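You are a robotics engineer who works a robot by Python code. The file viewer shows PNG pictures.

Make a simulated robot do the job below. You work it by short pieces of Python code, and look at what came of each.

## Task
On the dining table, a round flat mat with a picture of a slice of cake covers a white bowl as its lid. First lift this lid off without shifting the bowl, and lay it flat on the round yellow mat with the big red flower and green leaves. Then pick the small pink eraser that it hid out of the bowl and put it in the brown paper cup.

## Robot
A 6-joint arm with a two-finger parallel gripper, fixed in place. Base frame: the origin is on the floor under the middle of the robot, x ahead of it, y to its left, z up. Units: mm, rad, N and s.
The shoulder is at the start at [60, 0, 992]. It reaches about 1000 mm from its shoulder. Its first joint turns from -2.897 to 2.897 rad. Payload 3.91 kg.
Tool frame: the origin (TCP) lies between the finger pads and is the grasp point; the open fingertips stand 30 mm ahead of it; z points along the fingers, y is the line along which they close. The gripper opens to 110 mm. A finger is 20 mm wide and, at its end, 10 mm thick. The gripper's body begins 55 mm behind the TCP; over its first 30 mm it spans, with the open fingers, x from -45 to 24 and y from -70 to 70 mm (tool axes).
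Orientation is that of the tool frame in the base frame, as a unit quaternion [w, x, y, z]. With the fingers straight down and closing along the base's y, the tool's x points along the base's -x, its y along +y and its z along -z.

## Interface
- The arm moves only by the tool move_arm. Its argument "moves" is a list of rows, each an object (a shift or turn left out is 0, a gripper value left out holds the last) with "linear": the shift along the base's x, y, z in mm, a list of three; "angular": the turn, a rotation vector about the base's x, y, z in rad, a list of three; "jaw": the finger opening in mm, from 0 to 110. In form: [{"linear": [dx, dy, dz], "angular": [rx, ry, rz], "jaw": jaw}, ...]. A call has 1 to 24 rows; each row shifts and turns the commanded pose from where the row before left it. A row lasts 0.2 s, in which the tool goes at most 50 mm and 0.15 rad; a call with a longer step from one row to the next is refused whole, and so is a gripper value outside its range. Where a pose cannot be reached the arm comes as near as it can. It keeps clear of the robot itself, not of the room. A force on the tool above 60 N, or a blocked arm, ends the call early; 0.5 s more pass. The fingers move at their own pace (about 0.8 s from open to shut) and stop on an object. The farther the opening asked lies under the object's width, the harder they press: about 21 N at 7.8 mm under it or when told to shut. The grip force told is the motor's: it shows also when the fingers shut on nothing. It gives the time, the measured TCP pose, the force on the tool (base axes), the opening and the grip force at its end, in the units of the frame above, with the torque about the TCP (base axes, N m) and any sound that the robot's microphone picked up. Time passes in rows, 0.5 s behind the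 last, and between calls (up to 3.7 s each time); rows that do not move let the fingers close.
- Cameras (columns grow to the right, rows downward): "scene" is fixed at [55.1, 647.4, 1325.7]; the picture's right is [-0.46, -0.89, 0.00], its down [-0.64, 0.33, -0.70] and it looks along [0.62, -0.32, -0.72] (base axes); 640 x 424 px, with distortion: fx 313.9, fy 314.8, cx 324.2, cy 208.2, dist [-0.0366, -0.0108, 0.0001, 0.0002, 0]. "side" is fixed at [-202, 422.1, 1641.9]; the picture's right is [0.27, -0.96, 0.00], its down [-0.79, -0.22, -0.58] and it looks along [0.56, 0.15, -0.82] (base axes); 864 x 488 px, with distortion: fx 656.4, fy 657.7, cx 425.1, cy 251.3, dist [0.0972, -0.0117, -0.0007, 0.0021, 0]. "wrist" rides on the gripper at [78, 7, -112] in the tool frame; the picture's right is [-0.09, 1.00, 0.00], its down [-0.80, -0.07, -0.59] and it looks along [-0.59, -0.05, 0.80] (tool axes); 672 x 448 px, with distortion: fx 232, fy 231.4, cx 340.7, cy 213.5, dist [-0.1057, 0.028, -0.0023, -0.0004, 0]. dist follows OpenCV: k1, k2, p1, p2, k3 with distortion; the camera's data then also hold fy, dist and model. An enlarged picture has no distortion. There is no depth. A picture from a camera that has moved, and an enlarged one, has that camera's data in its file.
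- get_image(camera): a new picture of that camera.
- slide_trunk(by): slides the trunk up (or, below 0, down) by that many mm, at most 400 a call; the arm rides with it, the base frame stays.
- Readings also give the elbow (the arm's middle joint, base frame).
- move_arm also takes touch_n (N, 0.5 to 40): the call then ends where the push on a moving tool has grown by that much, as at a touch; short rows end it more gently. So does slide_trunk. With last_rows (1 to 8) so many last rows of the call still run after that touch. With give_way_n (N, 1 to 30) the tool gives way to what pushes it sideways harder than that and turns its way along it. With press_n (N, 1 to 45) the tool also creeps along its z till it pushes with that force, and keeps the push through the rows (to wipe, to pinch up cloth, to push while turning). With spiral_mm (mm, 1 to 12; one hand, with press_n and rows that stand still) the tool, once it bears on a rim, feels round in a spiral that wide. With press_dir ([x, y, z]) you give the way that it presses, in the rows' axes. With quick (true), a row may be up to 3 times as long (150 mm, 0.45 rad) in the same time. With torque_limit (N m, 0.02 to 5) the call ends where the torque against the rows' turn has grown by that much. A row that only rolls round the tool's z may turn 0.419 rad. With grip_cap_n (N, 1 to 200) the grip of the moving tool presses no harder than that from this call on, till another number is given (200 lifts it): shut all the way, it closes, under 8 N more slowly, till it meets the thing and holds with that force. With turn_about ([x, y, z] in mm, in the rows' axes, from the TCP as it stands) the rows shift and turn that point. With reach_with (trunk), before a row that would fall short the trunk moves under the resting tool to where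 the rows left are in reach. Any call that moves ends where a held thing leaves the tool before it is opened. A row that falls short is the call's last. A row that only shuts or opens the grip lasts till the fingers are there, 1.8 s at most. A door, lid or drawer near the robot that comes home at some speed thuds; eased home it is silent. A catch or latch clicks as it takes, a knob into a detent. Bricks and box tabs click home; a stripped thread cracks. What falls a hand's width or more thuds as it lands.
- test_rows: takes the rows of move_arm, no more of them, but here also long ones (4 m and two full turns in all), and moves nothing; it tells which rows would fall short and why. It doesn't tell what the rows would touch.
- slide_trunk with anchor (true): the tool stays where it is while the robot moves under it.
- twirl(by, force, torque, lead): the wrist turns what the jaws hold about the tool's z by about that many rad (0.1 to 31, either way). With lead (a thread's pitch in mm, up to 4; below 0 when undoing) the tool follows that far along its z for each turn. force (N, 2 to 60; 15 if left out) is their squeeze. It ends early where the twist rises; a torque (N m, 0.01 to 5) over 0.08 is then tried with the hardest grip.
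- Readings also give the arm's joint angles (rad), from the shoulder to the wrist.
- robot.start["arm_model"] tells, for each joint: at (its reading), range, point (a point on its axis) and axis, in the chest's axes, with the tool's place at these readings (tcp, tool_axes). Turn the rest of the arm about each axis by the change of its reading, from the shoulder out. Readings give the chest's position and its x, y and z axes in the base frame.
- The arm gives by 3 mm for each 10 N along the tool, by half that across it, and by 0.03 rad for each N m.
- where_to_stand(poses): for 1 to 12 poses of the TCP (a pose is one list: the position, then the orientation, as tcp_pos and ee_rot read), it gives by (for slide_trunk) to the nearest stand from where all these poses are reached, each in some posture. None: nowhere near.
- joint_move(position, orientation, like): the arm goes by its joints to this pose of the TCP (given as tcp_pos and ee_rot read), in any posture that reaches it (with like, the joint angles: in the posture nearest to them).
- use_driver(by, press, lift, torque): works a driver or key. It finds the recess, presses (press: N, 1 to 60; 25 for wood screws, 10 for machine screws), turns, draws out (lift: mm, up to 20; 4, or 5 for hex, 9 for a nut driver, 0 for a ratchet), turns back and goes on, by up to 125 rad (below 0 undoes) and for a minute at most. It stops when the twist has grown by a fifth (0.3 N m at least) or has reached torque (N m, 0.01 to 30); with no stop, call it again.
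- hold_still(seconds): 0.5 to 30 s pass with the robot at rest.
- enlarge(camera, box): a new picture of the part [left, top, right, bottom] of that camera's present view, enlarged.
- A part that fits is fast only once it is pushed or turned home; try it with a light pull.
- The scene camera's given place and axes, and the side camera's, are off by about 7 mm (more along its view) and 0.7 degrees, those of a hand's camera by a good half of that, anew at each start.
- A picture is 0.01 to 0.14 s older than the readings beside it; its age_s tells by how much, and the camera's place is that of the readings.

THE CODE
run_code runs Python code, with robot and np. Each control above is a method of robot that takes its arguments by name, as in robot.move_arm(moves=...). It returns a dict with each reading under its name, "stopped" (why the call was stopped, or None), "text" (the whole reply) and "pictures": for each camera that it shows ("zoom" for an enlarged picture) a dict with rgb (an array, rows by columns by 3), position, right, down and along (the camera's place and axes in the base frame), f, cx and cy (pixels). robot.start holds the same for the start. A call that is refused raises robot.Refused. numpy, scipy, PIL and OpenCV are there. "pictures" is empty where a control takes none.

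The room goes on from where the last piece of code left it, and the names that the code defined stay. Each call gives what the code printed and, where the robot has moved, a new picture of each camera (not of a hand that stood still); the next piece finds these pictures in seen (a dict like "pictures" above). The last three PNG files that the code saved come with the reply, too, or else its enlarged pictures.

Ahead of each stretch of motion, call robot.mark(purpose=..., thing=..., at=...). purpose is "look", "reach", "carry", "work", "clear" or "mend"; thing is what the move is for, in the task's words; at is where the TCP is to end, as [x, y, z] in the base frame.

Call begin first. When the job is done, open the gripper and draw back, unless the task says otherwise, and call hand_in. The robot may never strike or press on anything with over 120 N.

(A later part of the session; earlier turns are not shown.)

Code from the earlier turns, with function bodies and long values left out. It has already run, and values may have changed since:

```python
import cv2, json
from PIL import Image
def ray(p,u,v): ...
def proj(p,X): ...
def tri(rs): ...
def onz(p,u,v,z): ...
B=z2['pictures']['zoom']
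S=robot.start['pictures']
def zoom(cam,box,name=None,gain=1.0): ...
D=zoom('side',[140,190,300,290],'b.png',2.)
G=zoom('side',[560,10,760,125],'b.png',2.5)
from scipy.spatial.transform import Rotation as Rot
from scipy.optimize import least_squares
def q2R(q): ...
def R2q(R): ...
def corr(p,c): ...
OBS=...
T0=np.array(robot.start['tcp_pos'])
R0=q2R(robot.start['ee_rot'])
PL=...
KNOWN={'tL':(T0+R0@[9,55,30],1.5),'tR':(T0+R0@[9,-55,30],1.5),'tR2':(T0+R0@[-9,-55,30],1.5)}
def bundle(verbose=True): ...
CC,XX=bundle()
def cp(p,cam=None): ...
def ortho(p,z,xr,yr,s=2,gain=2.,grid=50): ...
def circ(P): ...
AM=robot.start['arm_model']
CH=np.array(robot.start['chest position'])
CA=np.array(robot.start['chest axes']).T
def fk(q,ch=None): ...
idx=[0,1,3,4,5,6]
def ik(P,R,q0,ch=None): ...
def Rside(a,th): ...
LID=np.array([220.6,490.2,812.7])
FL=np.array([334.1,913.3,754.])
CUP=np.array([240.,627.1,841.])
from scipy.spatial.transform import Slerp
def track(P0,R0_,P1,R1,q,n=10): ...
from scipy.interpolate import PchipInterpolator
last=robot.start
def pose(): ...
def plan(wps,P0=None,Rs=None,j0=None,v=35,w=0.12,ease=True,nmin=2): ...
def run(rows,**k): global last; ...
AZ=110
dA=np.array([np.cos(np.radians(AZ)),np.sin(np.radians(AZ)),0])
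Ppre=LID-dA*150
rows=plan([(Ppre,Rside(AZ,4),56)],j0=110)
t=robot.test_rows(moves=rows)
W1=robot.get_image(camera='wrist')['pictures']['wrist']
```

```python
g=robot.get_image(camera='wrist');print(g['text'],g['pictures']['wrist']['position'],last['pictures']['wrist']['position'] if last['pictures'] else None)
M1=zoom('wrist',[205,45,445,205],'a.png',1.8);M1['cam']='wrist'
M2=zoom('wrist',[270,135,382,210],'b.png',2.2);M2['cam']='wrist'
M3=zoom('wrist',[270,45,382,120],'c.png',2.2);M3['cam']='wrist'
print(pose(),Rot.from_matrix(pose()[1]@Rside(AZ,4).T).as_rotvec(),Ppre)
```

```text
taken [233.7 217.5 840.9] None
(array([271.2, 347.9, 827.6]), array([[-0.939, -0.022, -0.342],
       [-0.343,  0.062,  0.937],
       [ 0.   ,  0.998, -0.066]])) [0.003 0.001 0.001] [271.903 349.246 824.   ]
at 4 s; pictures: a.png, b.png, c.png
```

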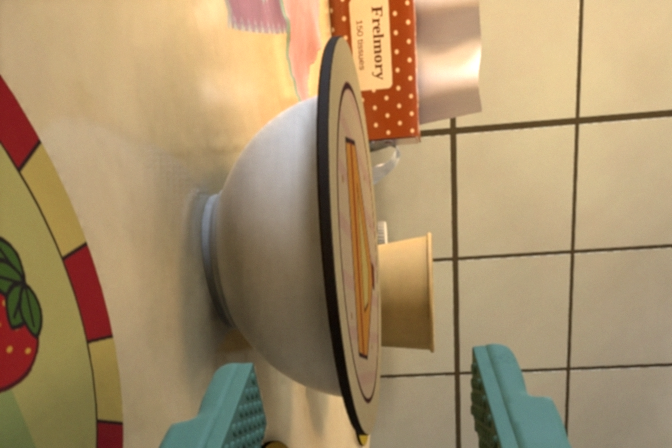

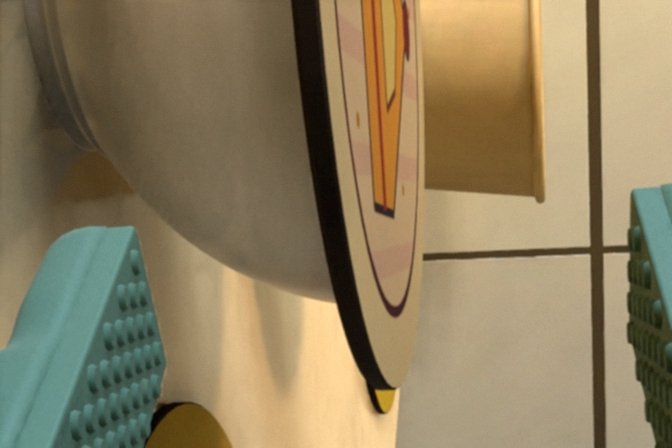

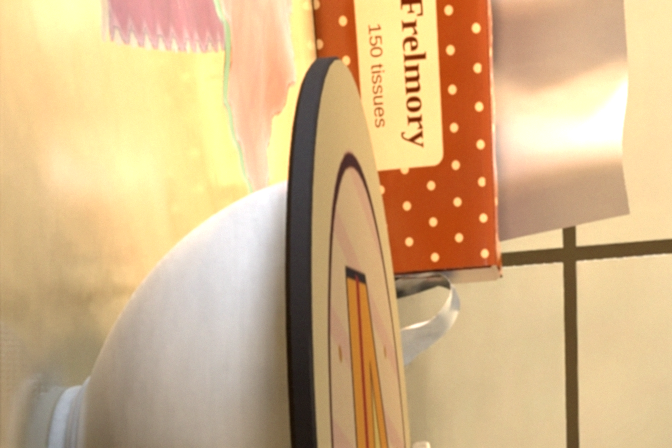

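```python
print(proj(cp(M2),[XX['c2'],XX['c1'],XX['cherry']]),proj(cp(M3),[XX['c3'],XX['c4']]))
OBS['c2'].append((M2,375,207));OBS['c1'].append((M2,394,215));OBS['c3'].append((M3,346,269));OBS['c4'].append((M3,364,275))
CC,XX=bundle(False);print(CC,XX['c2'],XX['f0'],XX['p1'])
zl=XX['c2'][2];zm=XX['f0'][2]
c,rl,_=circ([onz(cp(B),*q,zl) for q in [(331.5,285),(500,130.5),(674,285),(505,437)]]);LID=np.r_[c,zl];print(LID,rl)
def drawc(im,p,c,r,z,col):
    t=np.linspace(0,2*np.pi,120);uv=proj(p,np.c_[c[0]+r*np.cos(t),c[1]+r*np.sin(t),np.full(120,z)])
    for u,v in uv:
        if abs(u)<3000 and abs(v)<3000: cv2.circle(im,(int(round(u)),int(round(v))),0,col,1)
m=cp(M1);im=np.clip(M1['rgb']*1.8,0,255).astype(np.uint8)
drawc(im,m,LID,rl,zl,(0,255,0));drawc(im,m,LID,rl,zl-4,(255,0,0));drawc(im,m,CUP,38,841,(0,255,0));drawc(im,m,XX['f0'],78.4,zm,(0,255,255))
Image.fromarray(im).resize((1344,896)).save('a.png')
for p,uv in [(M3,(287,181)),(M3,(240,198)),(M3,(190,233)),(M3,(140,285)),(M3,(85,380)),(M3,(62,388)),(M2,(335,303)),(M2,(280,291)),(M2,(220,263)),(M2,(160,219)),(M2,(100,152)),(M2,(80,148))]:
    o,d=ray(cp(p),*uv);t=((LID[:2]-o[:2])@d[:2])/(d[:2]@d[:2]);X=o+t*d
    print(uv,X,np.linalg.norm(X[:2]-LID[:2]))
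```

```text
[[373.646 212.826]
 [393.092 220.36 ]
 [405.534  36.228]] [[343.952 275.807]
 [364.331 283.199]]
{'scene': array([-3.219, -2.226,  3.571, -0.004,  0.002,  0.004]), 'side': array([ 0.858,  2.618,  0.912, -0.004,  0.008, -0.001]), 'wrist': array([ 3.497,  2.392, -4.616, -0.001,  0.004, -0.005])} [258.693 456.503 812.904] [332.581 914.186 753.536] [383.669 557.684 753.318]
[219.251 489.689 812.904] 78.33555619650552
(287, 181) [161.116 473.224 800.762] 60.421760516444415
(240, 198) [162.942 474.194 791.433] 58.40286463169638
(190, 233) [167.46  476.446 780.694] 53.45789300395774
(140, 285) [174.909 479.727 768.906] 45.447313208559116
(85, 380) [190.33  484.954 753.771] 29.306894137147836
(62, 388) [191.458 485.259 748.6  ] 28.14455295212635
(335, 303) [279.571 479.59  800.66 ] 61.158681866415954
(280, 291) [276.886 480.655 789.485] 58.33809553940055
(220, 263) [271.044 482.754 777.231] 52.254754493254204
(160, 219) [261.979 485.445 765.031] 42.93746694524495
(100, 152) [248.276 488.279 753.257] 29.058800702507096
(80, 148) [247.29  488.428 749.137] 28.06704101067381
at 4 s; pictures: a.png
```

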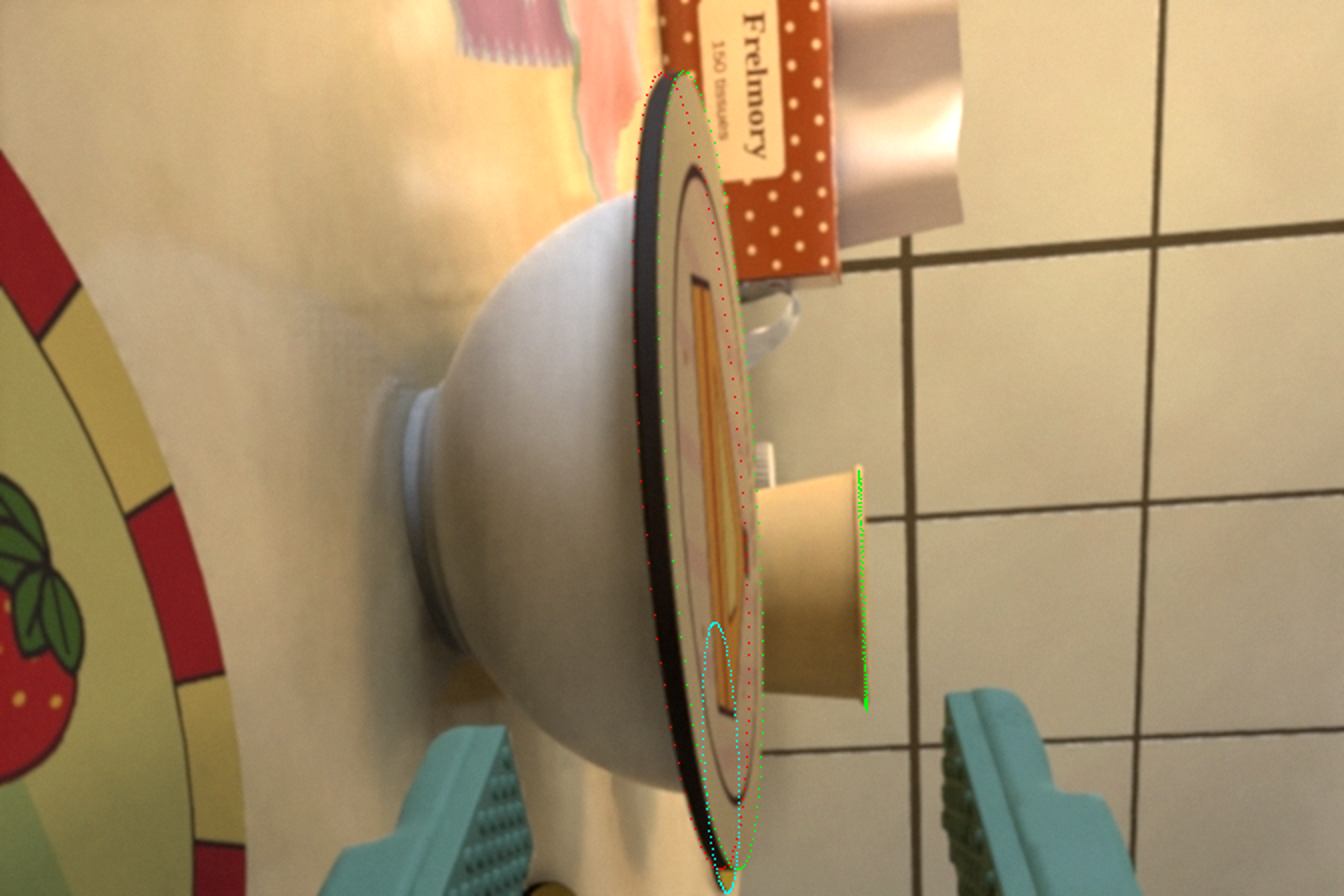

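```python
for uv in [(202,235),(204,270),(212,305)]:
    X=onz(cp(M1),*uv,749.3);print('foot',X,np.linalg.norm(X[:2]-LID[:2]))
Pg=LID-dA*97;Pg[2]=823
robot.mark(purpose='reach',thing='round mat with the cake picture (the lid)',at=Pg.round().tolist())
P,R=pose()
r=run(plan([(Pg,R,44)],j0=56,v=16))
M4=zoom('wrist',[270,125,412,220],'a.png',2.2);M4['cam']='wrist'
M5=zoom('side',[440,290,600,380],'b.png',2.5);M5['cam']='side'
```

```text
foot [208.616 469.432 749.3  ] 22.87930732477504
foot [222.395 466.515 749.3  ] 23.38612543142514
foot [236.479 470.487 749.3  ] 25.79717817946207
t: 5.7
tcp_pos: [249.7, 398.7, 820.7]
ee_rot: [-0.121, -0.126, 0.72, 0.672]
contact_force: [0.6, -0.4, -0.2]
torque: [0.01, 0.0, -0.04]
opening: 44.1
finger_force: 0.0
joint angles: [-0.62, 1.157, 0.0, 1.791, 1.822, 1.454, -1.381]
elbow: [364.2, 216.7, 1210.1]
joints allow a turn about the tool's z of: [4.363, -1.571]
trunk travel left (down, up): [-407.0, 133.0]
chest position: [0.4, 1.0, 991.6]
chest axes: [[1.0, 0.0, -0.001], [0.0, 1.0, -0.0012], [0.001, 0.0012, 1.0]]
at 6 s; pictures: scene, wrist, side, a.png, b.png
```

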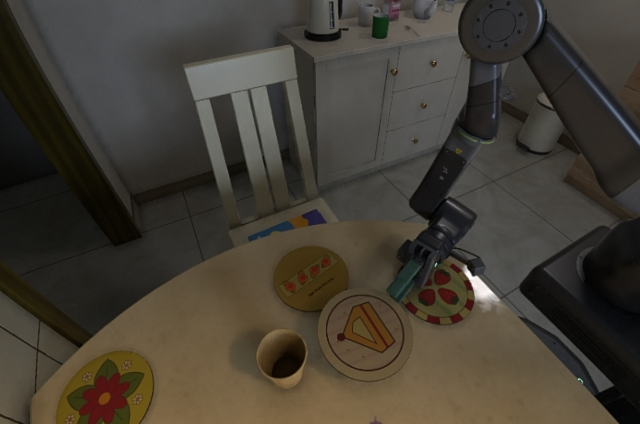

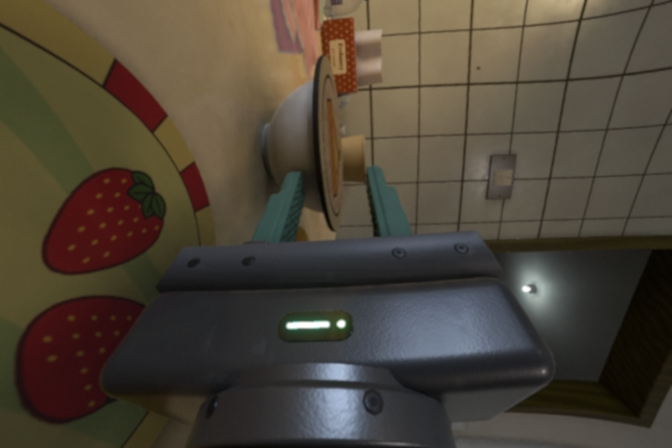

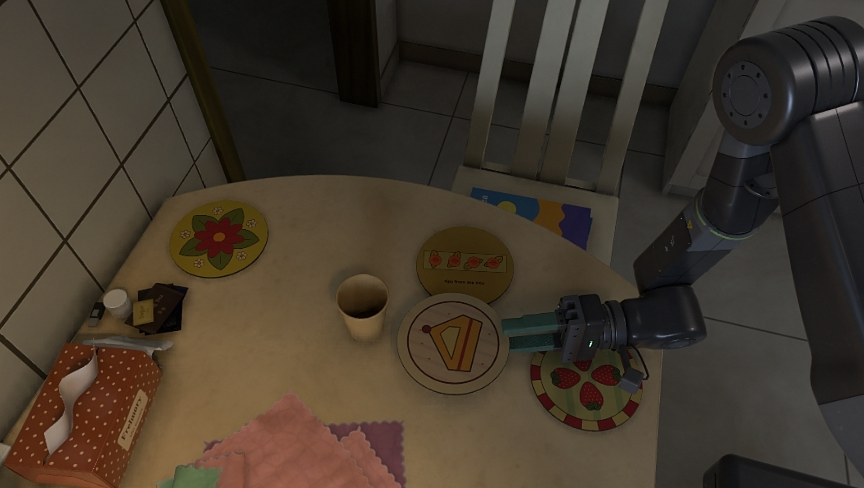

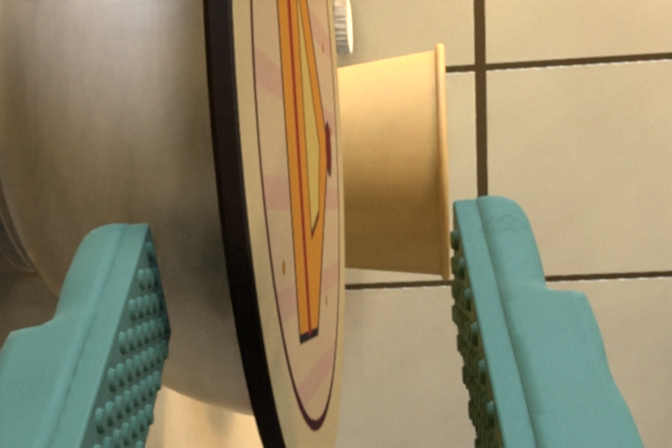

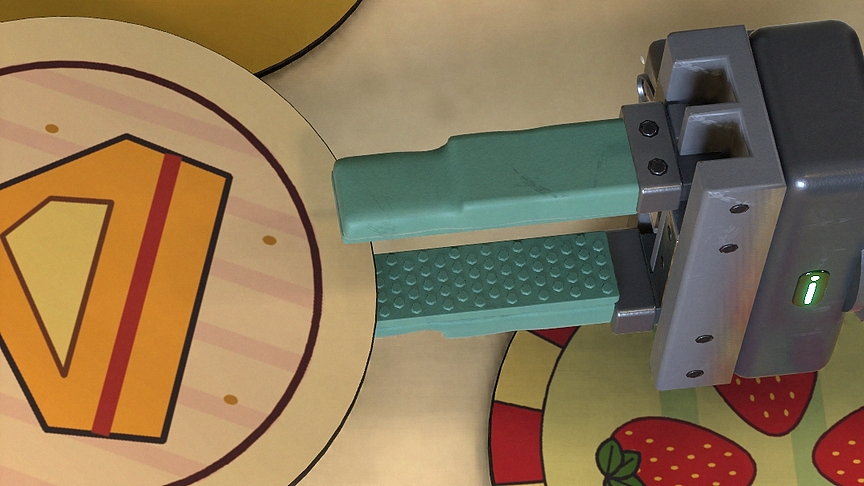

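```python
P,R=pose()
tips=[P+R@[x,y,30] for y in (22,-22) for x in (9.5,-9.5)]
print(np.array(tips),[np.linalg.norm(t[:2]-LID[:2]) for t in tips])
print(proj(cp(M5),tips),proj(cp(M4),tips))
print(proj(cp(M5),[XX['c2'],XX['c3'],XX['c1']]),proj(cp(M4),[XX['c2'],XX['c1']]))
W2=dict(seen['wrist']);W2['cam']='wrist'
ims=[ortho(cp(p),753.4,(160,340),(230,400),s=3,gain=2.2,grid=20) for p in (S['side'],W1,W2)]
Image.fromarray(np.hstack(ims)).save('a.png')
```

```text
[[230.063 424.977 840.655]
 [247.904 431.511 840.562]
 [230.891 422.093 796.757]
 [248.732 428.626 796.664]] [np.float64(65.6090672344509), np.float64(64.85122527396564), np.float64(68.59096682295774), np.float64(67.80626430811579)]
[[336.956 248.075]
 [325.608 181.828]
 [331.224 326.511]
 [320.376 261.886]] [[449.336 196.953]
 [451.194 307.337]
 [155.86  218.561]
 [177.011 326.176]]
[[230.298 175.452]
 [164.624 440.437]
 [126.624 135.016]] [[302.128 344.577]
 [319.8   335.243]]
at 6 s; pictures: a.png
```

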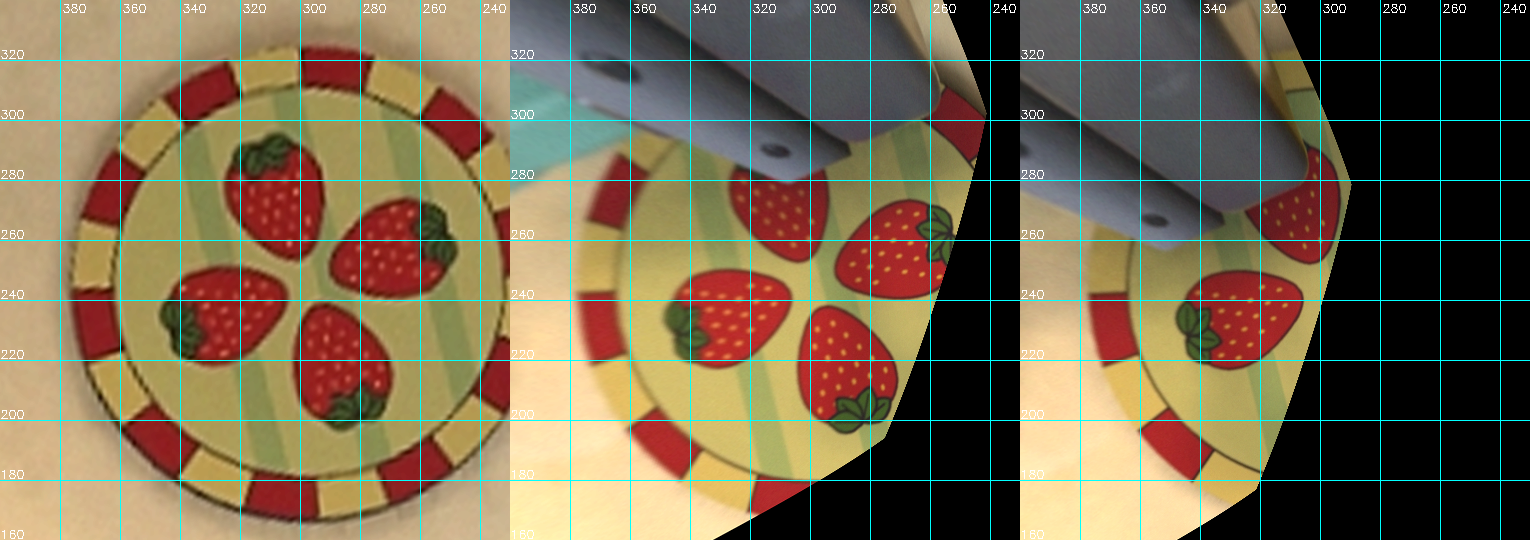

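```python
robot.mark(purpose='reach',thing='round mat with the cake picture (the lid)',at=(P+dA*1+[0,0,3]).round().tolist())
s=((dA*1.0+[0,0,3])/3).tolist()
r=run([{'linear':s,'jaw':32},{'linear':s,'jaw':22},{'linear':s,'jaw':13},{'jaw':0}])
M6=zoom('wrist',[225,50,490,227],'a.png',1.8);M6['cam']='wrist'
M7=zoom('side',[380,275,600,400],'b.png',2.5);M7['cam']='side'
```

```text
t: 6.8
tcp_pos: [251.3, 398.6, 823.7]
ee_rot: [-0.12, -0.127, 0.721, 0.671]
contact_force: [-0.1, 0.1, -0.6]
torque: [-0.07, -0.06, -0.04]
opening: 3.3
finger_force: 20.2
joint angles: [-0.621, 1.147, 0.0, 1.796, 1.822, 1.449, -1.377]
elbow: [362.7, 216.6, 1213.6]
joints allow a turn about the tool's z of: [4.363, -1.571]
trunk travel left (down, up): [-407.0, 133.0]
chest position: [0.3, 1.0, 991.6]
chest axes: [[1.0, 0.0, -0.001], [0.0, 1.0, -0.0012], [0.001, 0.0012, 1.0]]
at 7 s; pictures: scene, wrist, side, a.png, b.png
```

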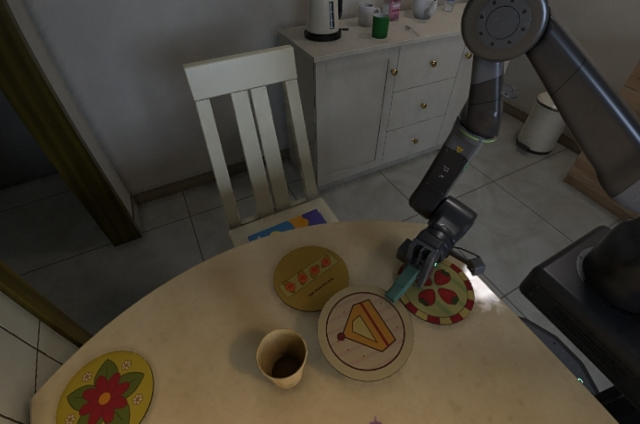

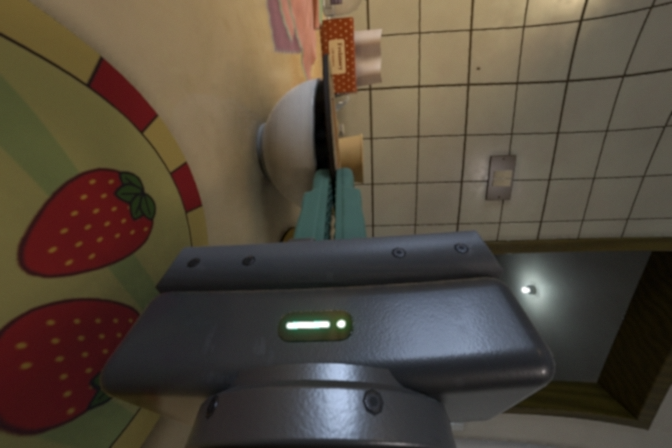

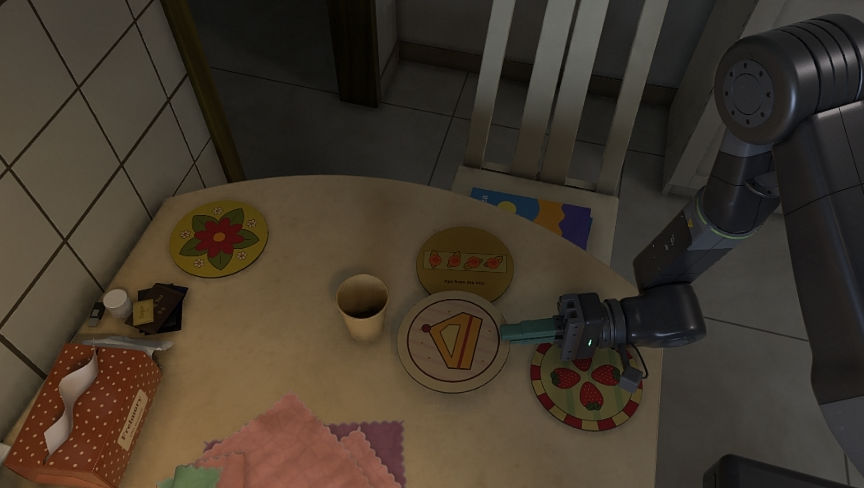

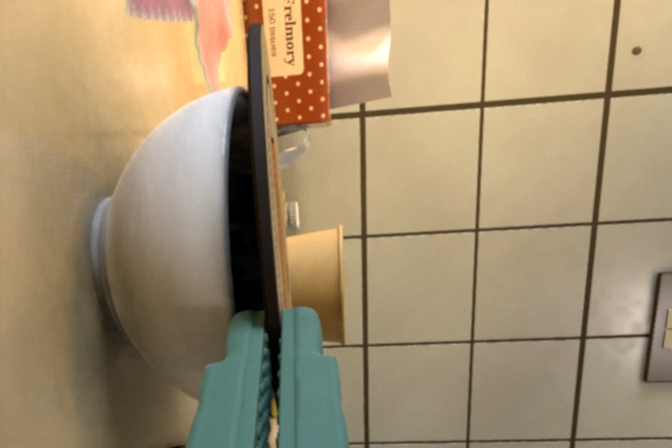

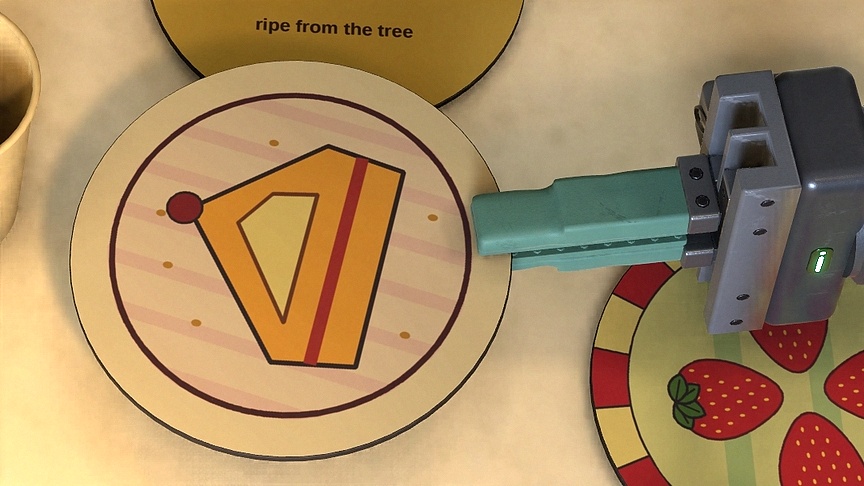

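```python
P,R=pose()
FL=np.array([XX['f0'][0],XX['f0'][1],754.]);print(FL,R.T@(LID-P))
lidT=np.array([(R.T@(LID-P))[0],0,96.7])
A2=107;dB=np.array([np.cos(np.radians(A2)),np.sin(np.radians(A2)),0])
Rp=Rside(A2,16)
farT=lidT+[0,-2,78.3]
Pplace=FL+dB*77.5-Rp@farT
Ph=Pplace+[0,0,22];print(Pplace)
wps=[(P+[3,-2,62],Rside(110,4),0),(np.array([275,470,932.]),Rside(110,4.5),0),(np.array([335,700,928.]),Rside(108.5,9),0),(np.array([Ph[0]-2,Ph[1]-12,875.]),Rside(107.3,14.5),0),(Ph,Rp,0)]
rows=plan(wps,v=30)
t=robot.test_rows(moves=rows);print(len(rows),t['text'])
if len(rows)<=24 and 'every row is in reach' in t['text']:
    robot.mark(purpose='carry',thing='round mat with the cake picture (the lid)',at=Pplace.round().tolist())
    r=run(rows)
    N1=zoom('side',[140,170,340,290],'a.png',2.2);N1['cam']='side'
    N2=zoom('scene',[20,315,185,424],'b.png',2.2);N2['cam']='scene'
    N3=zoom('wrist',[215,45,480,222],'c.png',1.8);N3['cam']='wrist'
```

```text
[332.581 914.186 754.   ] [-1.266 -3.883 97.078]
[357.733 827.586 804.159]
21 every row is in reach
t: 12.0
tcp_pos: [358.3, 827.9, 825.2]
ee_rot: [-0.086, -0.117, 0.788, 0.599]
contact_force: [-0.4, -0.2, 0.1]
torque: [0.02, 0.02, -0.01]
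opening: 3.2
finger_force: 21.3
joint angles: [-1.07, 1.433, 0.0, 0.443, 1.497, 0.757, -0.168]
elbow: [259.9, 369.4, 1101.7]
joints allow a turn about the tool's z of: [3.142, -2.793]
trunk travel left (down, up): [-407.0, 133.0]
chest position: [0.4, 3.1, 991.8]
chest axes: [[1.0, 0.0, -0.0008], [0.0, 1.0, -0.0027], [0.0008, 0.0027, 1.0]]
at 12 s; pictures: scene, wrist, side, a.png, b.png, c.png
```

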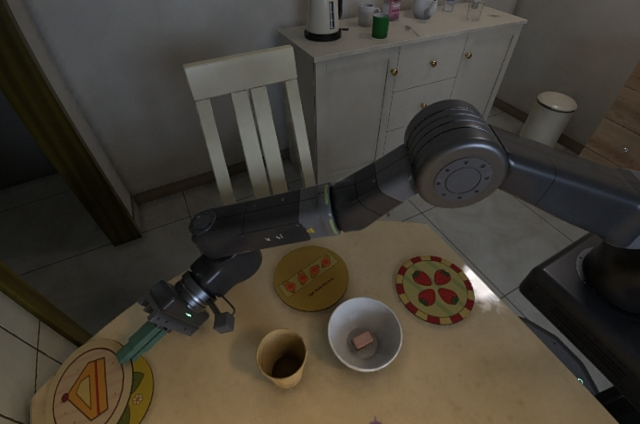

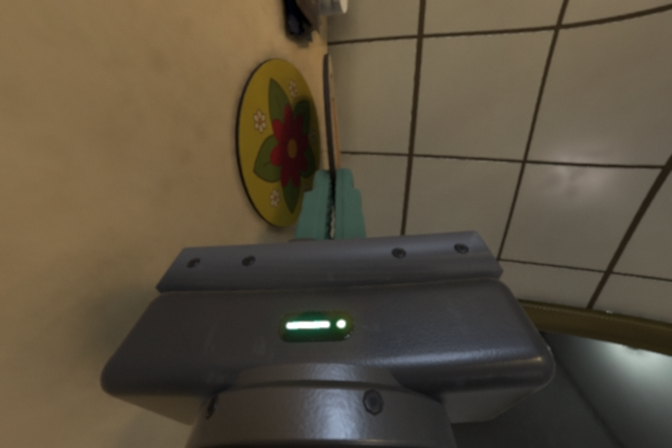

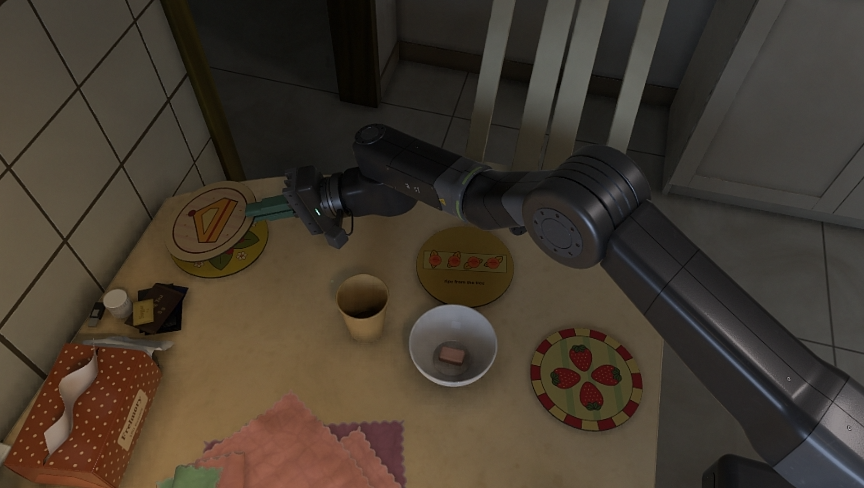

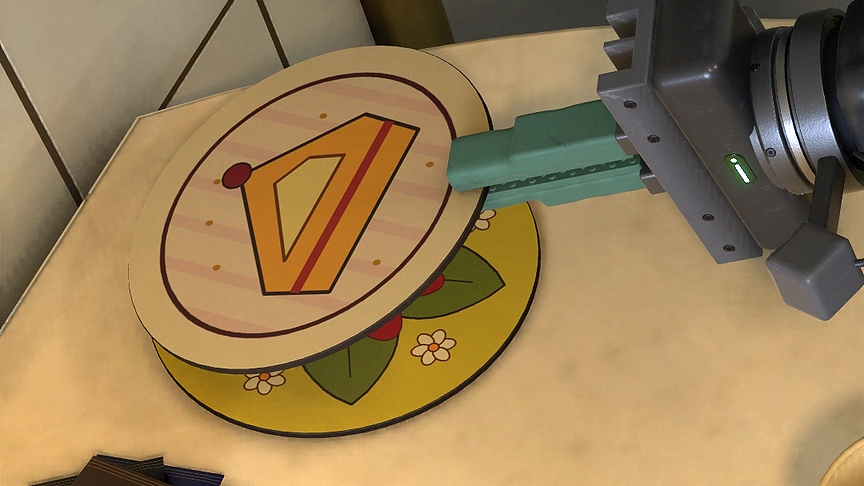

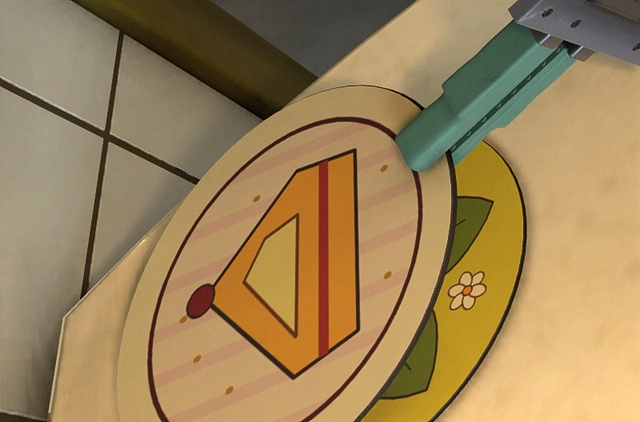

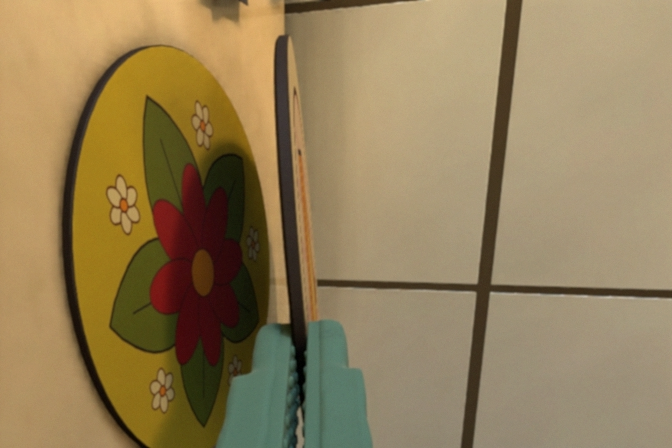

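```python
P,R=pose()
OBS['f0'].append((N3,202.5,272));OBS['f3'].append((N3,124,205));OBS['f1'].append((N3,162,390));OBS['f4'].append((N3,253,243))
OBS['f5']=[(D,328,354),(N3,202,125)];PL['flower'].append('f5')
Wt=np.array([[23.15,45.8,-63.8],[23.15,25.1,-63.8],[23.15,-25.1,-63.8],[23.15,-45.8,-63.8]])
for i,(a,b) in enumerate([((629.5,104.5),(547,12.5)),((653.5,139),(562,23)),((708,217.5),(595,45.5)),((729,248),(609,55))]):
    OBS['v%d'%i]=[(N1,*a),(N2,*b)];KNOWN['v%d'%i]=(P+R@Wt[i],1.5)
for n,a,b in [('cherry',(237,176),(201,301)),('c1',(366,114),(297,170)),('c2',(419,128),(356,150)),('c3',(330,292),(359,329)),('c4',(263,294),(294,378)),('tip',(283,262),(297,337))]:
    OBS['h_'+n]=[(N1,*a),(N2,*b)]
CC,XX=bundle(False);print(CC)
for n in ['f0','f1','f3','p1','v0','v3']: print(n,XX[n],KNOWN.get(n))
zl=XX['c2'][2];c,rl,_=circ([onz(cp(B),*q,zl) for q in [(331.5,285),(500,130.5),(674,285),(505,437)]]);LID=np.r_[c,zl];print(LID,rl)
a0=np.array([XX[n] for n in PL['lid']]);a1=np.array([XX['h_'+n] for n in PL['lid']])
rr,e=Rot.align_vectors(a1-a1.mean(0),a0-a0.mean(0));cen=rr.apply(LID-a0.mean(0))+a1.mean(0);nrm=rr.apply([0,0,1])
print(e,cen,nrm,'tool',R.T@(cen-P),R.T@nrm,np.degrees(np.arccos(nrm[2])))
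print([(R.T@(x-P)).round(1) for x in a1])
```

```text
{'scene': array([ 5.253,  0.893,  4.956, -0.001, -0.008,  0.003]), 'side': array([ 7.279, 11.406,  3.733,  0.003,  0.   , -0.003]), 'wrist': array([ 2.398, -1.836, -5.666, -0.003,  0.015, -0.007])}
f0 [328.439 912.345 755.477] None
f1 [368.604 873.087 755.607] None
f3 [303.973 861.53  755.519] None
p1 [379.476 557.907 756.958] None
v0 [345.985 771.383 886.333] (array([349.977, 774.064, 886.326]), 1.5)
v3 [367.434 764.756 784.844] (array([357.424, 750.648, 798.084]), 1.5)
[216.597 489.423 814.915] 77.85688744310833
9.731151331691011 [316.456 903.773 822.476] [-0.19   0.315  0.93 ] tool [18.304 20.174 82.299] [0.087 0.992 0.094] 21.59982964664689
[array([ -2.1,  18.9, 117.6]), array([-17.2,  23.2,  62.3]), array([ 0.9, 28.4, 34.2]), array([62.2, 15.6, 67.3]), array([58.2, 16.8, 95. ]), array([45.1, 17.7, 88.5])]
at 12 s; pictures: none, as the robot has not moved
```

```python
sv={n:OBS.pop(n) for n in ['v0','v1','v2','v3']};kv={n:KNOWN.pop(n) for n in sv}
CC,XX=bundle(True)
print(proj(cp(N1),[kv[n][0] for n in kv]),proj(cp(N2),[kv[n][0] for n in kv]))
N4=zoom('scene',[110,275,240,365],'b.png',2.5);N4['cam']='scene'
print(proj(cp(N4),[kv[n][0] for n in kv]))
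```

```text
cost 23.705948315557528 {'scene': array([-2.791, -2.203,  3.7  , -0.003,  0.002,  0.003]), 'side': array([ 1.193,  2.943,  1.216, -0.004,  0.008, -0.001]), 'wrist': array([ 3.522,  2.261, -4.7  , -0.002,  0.005, -0.006])} {'lid': np.float64(812.8913491718637), 'peach': np.float64(753.2967531655319), 'flower': np.float64(753.046037018841), 'book': np.float64(480.33321050665126)} [[ 23.266  45.778 -64.18 ]
 [ 23.313  25.03  -64.162]
 [ 23.221 -25.267 -64.259]
 [ 23.125 -45.897 -64.255]]
cherry [227.3 530.2 812.9] [1.  0.5 0.5] [[-0.1, 0.5], [0.3, -0.3]]
c1 [263.3 485.5 812.9] [0.9 0.5 0.5] [[0.6, 0.1], [-0.3, -0.6], [-0.3, -0.2]]
c2 [258.7 456.3 812.9] [0.9 0.5 0.4] [[0.3, -0.2], [-0.3, -0.2], [-0.4, -0.1]]
c3 [180.4 455.9 812.9] [0.9 0.5 0.4] [[0.2, -0.3], [-0.3, -0.2], [-0.4, -0.3]]
c4 [175.4 485.2 812.8] [0.9 0.5 0.5] [[-0.3, 0.0], [0.2, 0.8], [0.8, 0.6]]
tip [191.1 484.6 812.9] [1.  0.5 0.5] [[-0.0, -0.1], [-0.1, 0.1]]
p1 [383.7 557.5 753.2] [1.  0.6 0.7] [[-0.2, 0.2], [0.4, -0.2], [0.2, -0.1]]
p2 [390.1 526.8 753.2] [1.  0.6 0.7] [[0.2, -1.0], [-0.2, 0.5], [0.3, 0.0]]
p3 [396.5 495.8 753.3] [1.  0.6 0.7] [[0.3, -1.1], [-0.9, 0.4], [-0.2, -0.1]]
p4 [403.3 465.3 753.4] [1.1 0.6 0.7] [[0.1, 1.0], [-0.1, -0.2], [-0.2, 0.2]]
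s1 [363.2 572.4 753.3] [1.1 0.6 0.7] [[0.5, 0.3], [-0.2, -0.5]]
s2 [396.5 579.6 753.4] [1.  0.6 0.7] [[-0.8, 0.7], [0.2, -0.3], [-0.5, -0.2]]
s3 [391.2 440.2 753.3] [1.1 0.6 0.7] [[0.2, 0.6], [-0.1, -0.2], [-0.2, 0.1]]
s4 [424.8 447.8 753.2] [1.1 0.6 0.7] [[-1.4, 0.0], [1.3, 0.1], [0.4, -0.3]]
f0 [332.6 914.1 753. ] [0.9 0.9 0.6] [[0.3, -0.2], [-0.3, 0.1], [0.3, -0.0]]
f1 [373.1 874.6 753. ] [1.  0.8 0.6] [[-0.0, -0.4], [-0.3, 0.9], [0.2, 0.1]]
f2 [382.7 940.5 753. ] [1.  1.  0.6] [[0.1, 0.1], [-0.0, -0.2]]
f3 [307.7 863.3 753.1] [0.9 0.8 0.5] [[-0.6, -0.5], [-0.2, -0.4], [-0.5, -0.3]]
f4 [322.9 969.9 753.1] [0.9 1.  0.6] [[0.5, 0.2], [-0.7, -0.3], [-0.0, 0.2]]
b1 [794.1 298.9 480.4] [2.3 1.5 2.6] [[-0.1, -0.4], [-0.0, 0.5], [0.2, 0.2]]
b2 [784.3 568.4 480.4] [2.4 1.4 2.6] [[-0.1, 0.9], [0.4, -0.4]]
b3 [790.1 419.8 480.1] [2.3 1.4 2.5] [[0.6, -0.1], [0.4, 0.0], [0.8, 0.1]]
b4 [791.9 358.6 480.4] [2.3 1.4 2.5] [[-0.3, -0.0], [-0.4, -0.1], [-0.6, -0.1]]
w1 [ 482.2  367.  1136.9] [0.9 0.3 0.6] [[-0.2, 0.2], [0.3, -0.2], [0.1, -0.0]]
w2 [ 482.1  346.2 1136.9] [0.9 0.3 0.6] [[-0.2, -0.0], [0.1, 0.4], [0.1, 0.2]]
w3 [ 482.1  295.9 1137.1] [0.9 0.4 0.6] [[0.5, 0.1], [0.2, 0.3], [0.2, 0.1]]
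w4 [ 482.2  275.3 1137.1] [0.9 0.4 0.6] [[0.1, 0.1], [-0.4, -0.2], [-0.1, -0.1]]
tL [ 495.9  377.  1042.7] [1.  0.5 1. ] [[-0.1, -0.1], [-0.5, 0.2]]
tR [ 495.9  265.  1042.9] [1.  0.6 0.9] [[-0.5, -0.4], [-0.3, 0.2], [-0.1, -0.0]]
tR2 [ 514.6  265.2 1042.5] [1.  0.8 1. ] [[-0.6, -1.5], [0.2, -0.9]]
f5 [276.7 922.1 753.1] [0.9 0.9 0.5] [[0.1, 0.6], [0.2, 0.2]]
h_cherry [343.8 957.2 788. ] [3.6 3.7 6. ] [[-0.5, -0.0], [0.2, -0.1]]
h_c1 [378.7 913.4 800.8] [4.3 3.6 6.6] [[0.1, -0.0], [-0.0, 0.1]]
h_c2 [365.6 880.3 818. ] [3.6 2.8 5.4] [[-0.5, 0.3], [0.1, -0.4]]
h_c3 [291.6 886.8 803.8] [2.2 2.1 4. ] [[0.1, -0.0], [-0.0, 0.0]]
h_c4 [287.2 914.2 798.2] [2.2 2.3 4.1] [[0.5, -0.0], [-0.2, 0.2]]
h_tip [302.9 913.  799.1] [2.5 2.5 4.4] [[1.0, -0.1], [-0.4, 0.3]]
[[626.979 102.148]
 [650.693 136.283]
 [705.054 214.53 ]
 [726.26  245.056]] [[543.713  12.776]
 [572.283  23.462]
 [633.65   46.415]
 [656.157  54.833]]
[[246.188 199.691]
 [285.241 214.297]
 [369.127 245.673]
 [399.894 257.18 ]]
at 12 s; pictures: b.png
```

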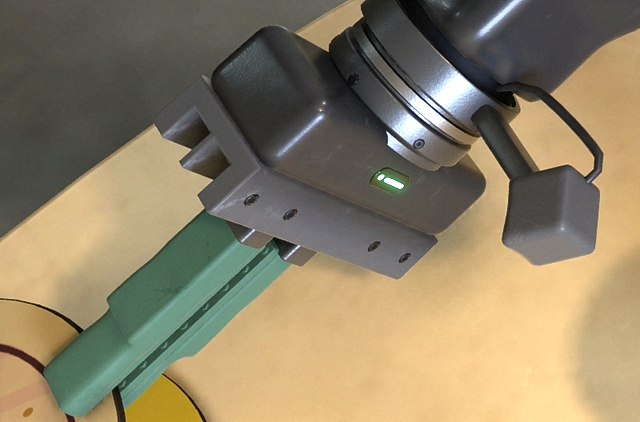

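```python
for i,(a,b) in enumerate([((629.5,104.5),(251,200)),((653.5,139),(290,214)),((708,217.5),(374,246)),((729,248),(404.5,258))]):
    OBS['v%d'%i]=[(N1,*a),(N4,*b)];KNOWN['v%d'%i]=(P+R@Wt[i],1.5)
hv={n:OBS.pop('h_'+n) for n in PL['lid']}
CC,XX=bundle(False);print(CC,XX['f0'],XX['p1'])
zl=XX['c2'][2];c,rl,_=circ([onz(cp(B),*q,zl) for q in [(331.5,285),(500,130.5),(674,285),(505,437)]]);LID=np.r_[c,zl];print(LID,rl)
def f(x):
    r=[]
    for n in hv:
        X=Rot.from_rotvec(x[3:]).apply(XX[n]-LID)+x[:3]
        for p,u,v in hv[n]: r+=list(proj(cp(p),X)[0]-[u,v])
    X=Rot.from_rotvec(x[3:]).apply(XX['c3']-LID)+x[:3]
    r+=list(proj(cp(N3),X)[0]-[298,149])
    return r
s=least_squares(f,[332,914,800,-.28,0,0],loss='soft_l1');cen=s.x[:3];nrm=Rot.from_rotvec(s.x[3:]).apply([0,0,1])
print(np.round(s.fun,1),cen,R.T@(cen-P),R.T@nrm,np.degrees(np.arccos(nrm[2])))
im=np.clip(N3['rgb']*1.8,0,255).astype(np.uint8)
t=np.linspace(0,2*np.pi,150)
for dz,col in ((0,(0,255,0)),(-4,(255,0,0))):
    for u,v in proj(cp(N3),Rot.from_rotvec(s.x[3:]).apply(np.c_[rl*np.cos(t),rl*np.sin(t),np.full(150,dz)])+cen): cv2.circle(im,(int(round(u)),int(round(v))),0,col,1)
drawc(im,cp(N3),XX['f0'],78.4,XX['f0'][2],(0,255,255))
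Image.fromarray(im).resize((1344,896)).save('a.png')
```

```text
{'scene': array([-3.077, -2.559,  3.73 , -0.004,  0.002,  0.004]), 'side': array([ 1.499,  2.431,  1.197, -0.004,  0.007, -0.001]), 'wrist': array([ 3.636,  2.665, -4.416, -0.001,  0.005, -0.006])} [333.016 914.635 753.032] [384.04  557.877 753.338]
[219.58  489.713 813.106] 78.31101466571566
[-0.2 -0.9  0.2 -0.5 -0.5  0.2  0.3  1.  -0.4  1.9 -0.4  0.2 -0.2  0.3
  0.1  0.7  1.3  0.5  0.4 -0.4  1.1 -0.6 -0.8 -0.2  0.8  0.5] [332.131 917.188 800.332] [-0.461  0.997 96.304] [-0.001  1.     0.004] 15.796136594789091
at 12 s; pictures: a.png
```

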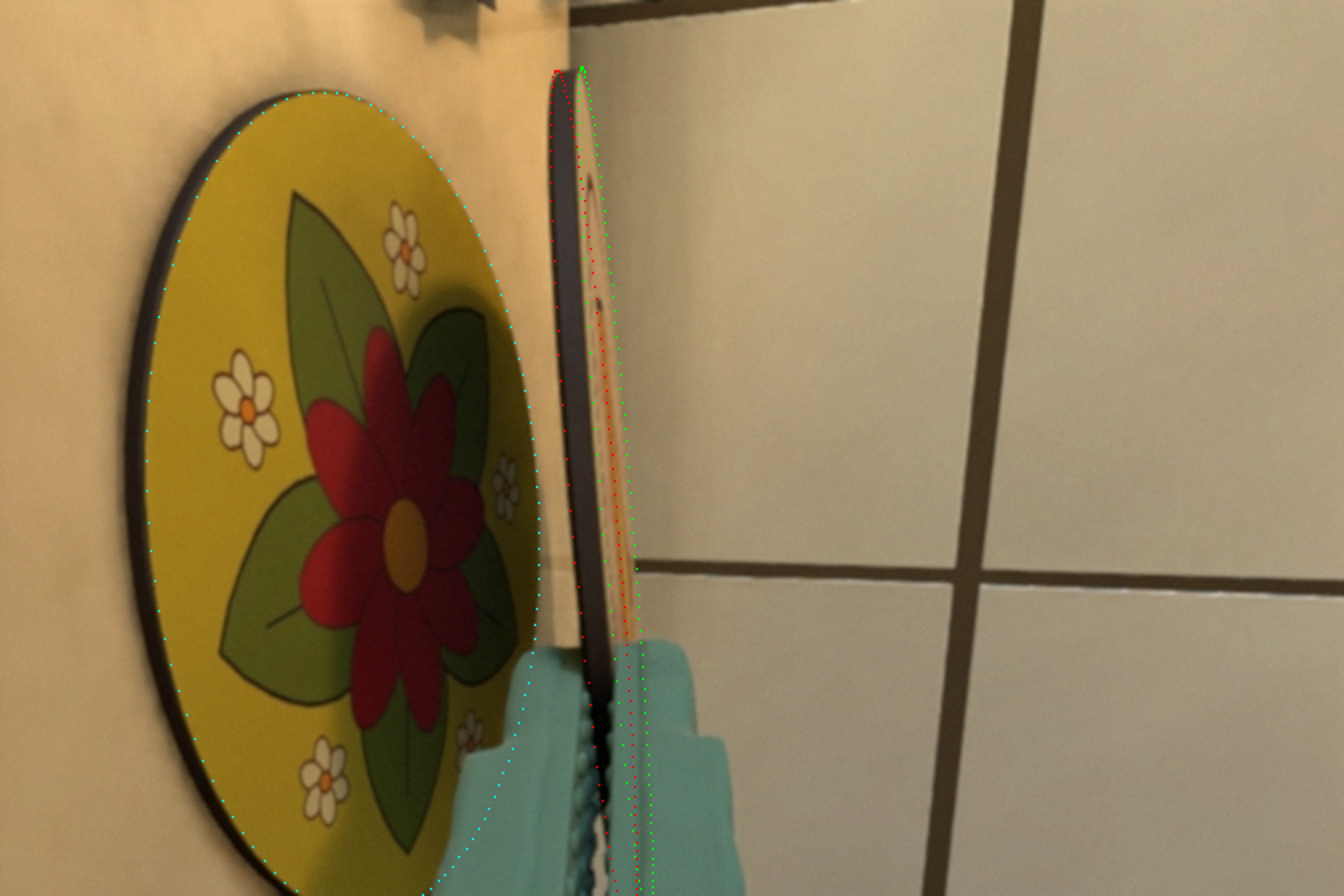

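```python
FL=XX['f0'].copy();P,R=pose()
lidT=R.T@(cen-P)
Fb=P+R@(lidT+[0,-4,78.3]);print(Fb,(Fb-FL)@dB)
dz=FL[2]+0.5-Fb[2]
P1=P+[0,0,dz];Fb=Fb+[0,0,dz-0.5]
g=26
Q0=P1+R@[0,-g/2,18];phi0=np.arcsin((Q0[2]-Fb[2])/156.6)
th1=37;hQ=4+10*np.cos(np.radians(th1))+12*np.sin(np.radians(th1));phi1=np.arcsin(hQ/156.6)
th0=np.degrees(np.arcsin(-R[2,2]))
def Qarc(phi): return Q0+156.6*(-dB*(np.cos(phi)-np.cos(phi0))+np.array([0,0,np.sin(phi)-np.sin(phi0)]))
wps=[]
for s_ in (.25,.5,.75,1):
    Rk=Rot.from_rotvec(R[:,0]*np.radians((th1-th0)*s_)).as_matrix()@R
    Pk=Qarc(phi0+(phi1-phi0)*s_)-Rk@[0,-g/2,18]
    wps.append((Pk,Rk,g));print(Pk,np.degrees(np.arcsin(-Rk[2,2])),'tip low',Pk+Rk@[0,-g/2-10,30],'rail',(Pk+Rk@[0,-56,-55])[2])
rowsA=plan([(P1,R,0)],v=9)
rowsC=plan(wps,P0=P1,Rs=R,v=10,w=.07)
t=robot.test_rows(moves=rowsA+rowsC);print(len(rowsA),len(rowsC),t['text'])
if 'every row is in reach' in t['text']:
    robot.mark(purpose='carry',thing='round mat with the cake picture (the lid)',at=wps[-1][0].round().tolist())
    r=run(rowsA)
    print(pose()[0]-P1)
    if not r['stopped'] and np.linalg.norm(pose()[0]-P1)<2.5:
        r=run([{'jaw':13},{'jaw':20},{'jaw':g}]+rowsC)
    _=zoom('side',[140,170,340,290],'a.png',2.2)
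    N5=zoom('wrist',[215,45,480,222],'c.png',1.8);N5['cam']='wrist'
```

```text
[310.887 988.447 775.478] 77.0567449875089
[358.013 828.849 801.077] 20.91842160619429 tip low [352.467 847.868 768.882] rail 768.4055697384964
[357.675 829.973 798.723] 26.278858133118458 tip low [353.024 846.03  764.818] rail 772.8616448845352
[357.289 831.256 796.184] 31.639288015222377 tip low [353.575 844.211 760.866] rail 777.3594986248246
[356.86  832.684 793.455] 36.99970868910488 tip low [354.116 842.423 757.032] rail 781.8315257638554
5 8 every row is in reach
t: 13.3
tcp_pos: [357.9, 828.8, 803.7]
ee_rot: [-0.086, -0.116, 0.788, 0.598]
contact_force: [-0.3, 0.4, -0.7]
torque: [-0.02, 0.0, 0.0]
opening: 3.2
finger_force: 20.8
joint angles: [-1.07, 1.473, 0.0, 0.417, 1.506, 0.756, -0.182]
elbow: [264.3, 372.5, 1084.1]
joints allow a turn about the tool's z of: [3.142, -2.793]
trunk travel left (down, up): [-407.0, 133.0]
chest position: [0.5, 3.2, 991.8]
chest axes: [[1.0, 0.0, -0.0009], [0.0, 1.0, -0.0027], [0.0009, 0.0027, 1.0]]
[-0.4    0.9    0.446]
t: 16.9
tcp_pos: [357.9, 832.8, 794.3]
ee_rot: [-0.064, -0.131, 0.887, 0.437]
contact_force: [-0.7, -0.9, -0.8]
torque: [-0.01, 0.0, -0.01]
opening: 26.6
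finger_force: 0.4
joint angles: [-1.159, 1.463, 0.0, 0.305, 0.824, 0.778, 0.435]
elbow: [227.8, 387.6, 1086.8]
joints allow a turn about the tool's z of: [2.443, -3.316]
trunk travel left (down, up): [-407.0, 133.0]
chest position: [0.3, 3.3, 991.8]
chest axes: [[1.0, 0.0, -0.0007], [0.0, 1.0, -0.0028], [0.0007, 0.0028, 1.0]]
at 17 s; pictures: scene, wrist, side, a.png, c.png
```

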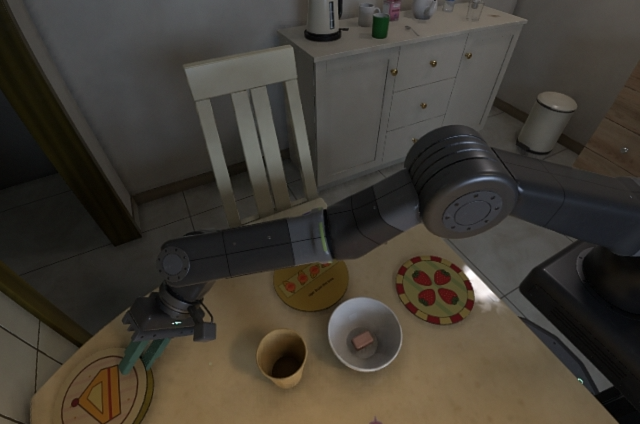

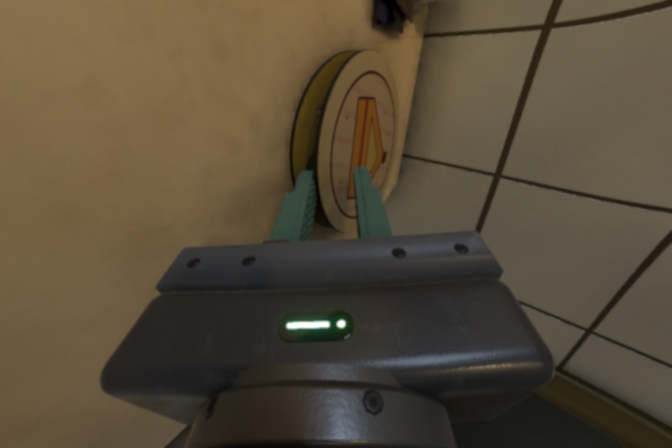

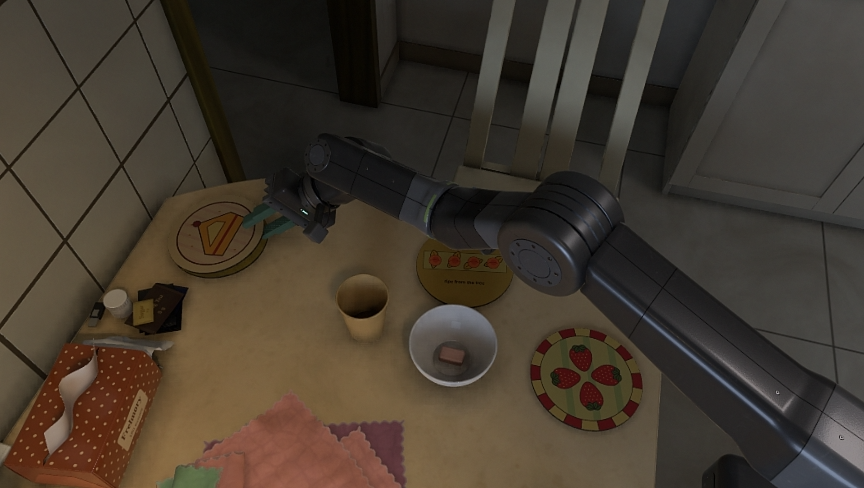

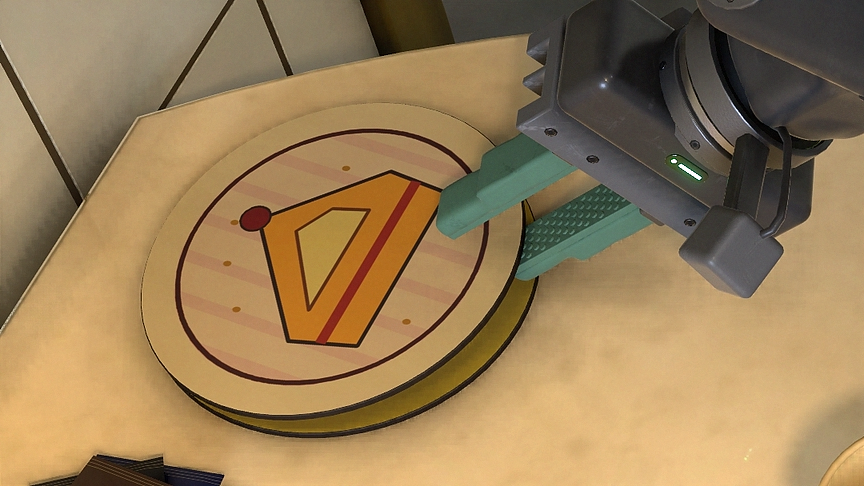

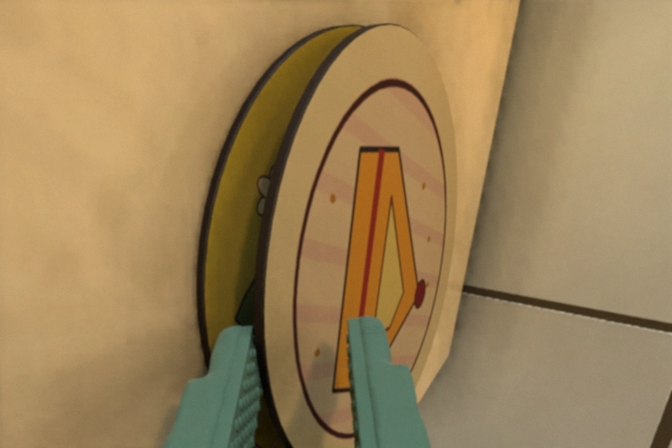

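```python
P,R=pose()
Pw=P-dB*24+[0,0,-2.5]
robot.mark(purpose='clear',thing='round mat with the cake picture (the lid)',at=Pw.round().tolist())
r=run(plan([(P-dB*9+[0,0,-2.5],R,g),(Pw,R,g)],v=8))
N6=zoom('wrist',[215,45,480,222],'a.png',1.8);N6['cam']='wrist'
E1=zoom('side',[381,303,525,390],'b.png',2.5);E1['cam']='side'
E2=zoom('scene',[308,295,424,377],'c.png',2.5);E2['cam']='scene'
```

```text
t: 18.3
tcp_pos: [363.5, 811.2, 791.1]
ee_rot: [-0.064, -0.131, 0.887, 0.437]
contact_force: [-0.3, -0.5, -0.5]
torque: [-0.02, -0.02, 0.03]
opening: 26.3
finger_force: 0.1
joint angles: [-1.134, 1.415, 0.0, 0.414, 0.881, 0.754, 0.347]
elbow: [236.2, 382.0, 1106.0]
joints allow a turn about the tool's z of: [2.618, -3.316]
trunk travel left (down, up): [-407.0, 133.0]
chest position: [0.3, 3.1, 991.8]
chest axes: [[1.0, 0.0, -0.0007], [0.0, 1.0, -0.0026], [0.0007, 0.0026, 1.0]]
at 18 s; pictures: scene, wrist, side, a.png, b.png, c.png
```

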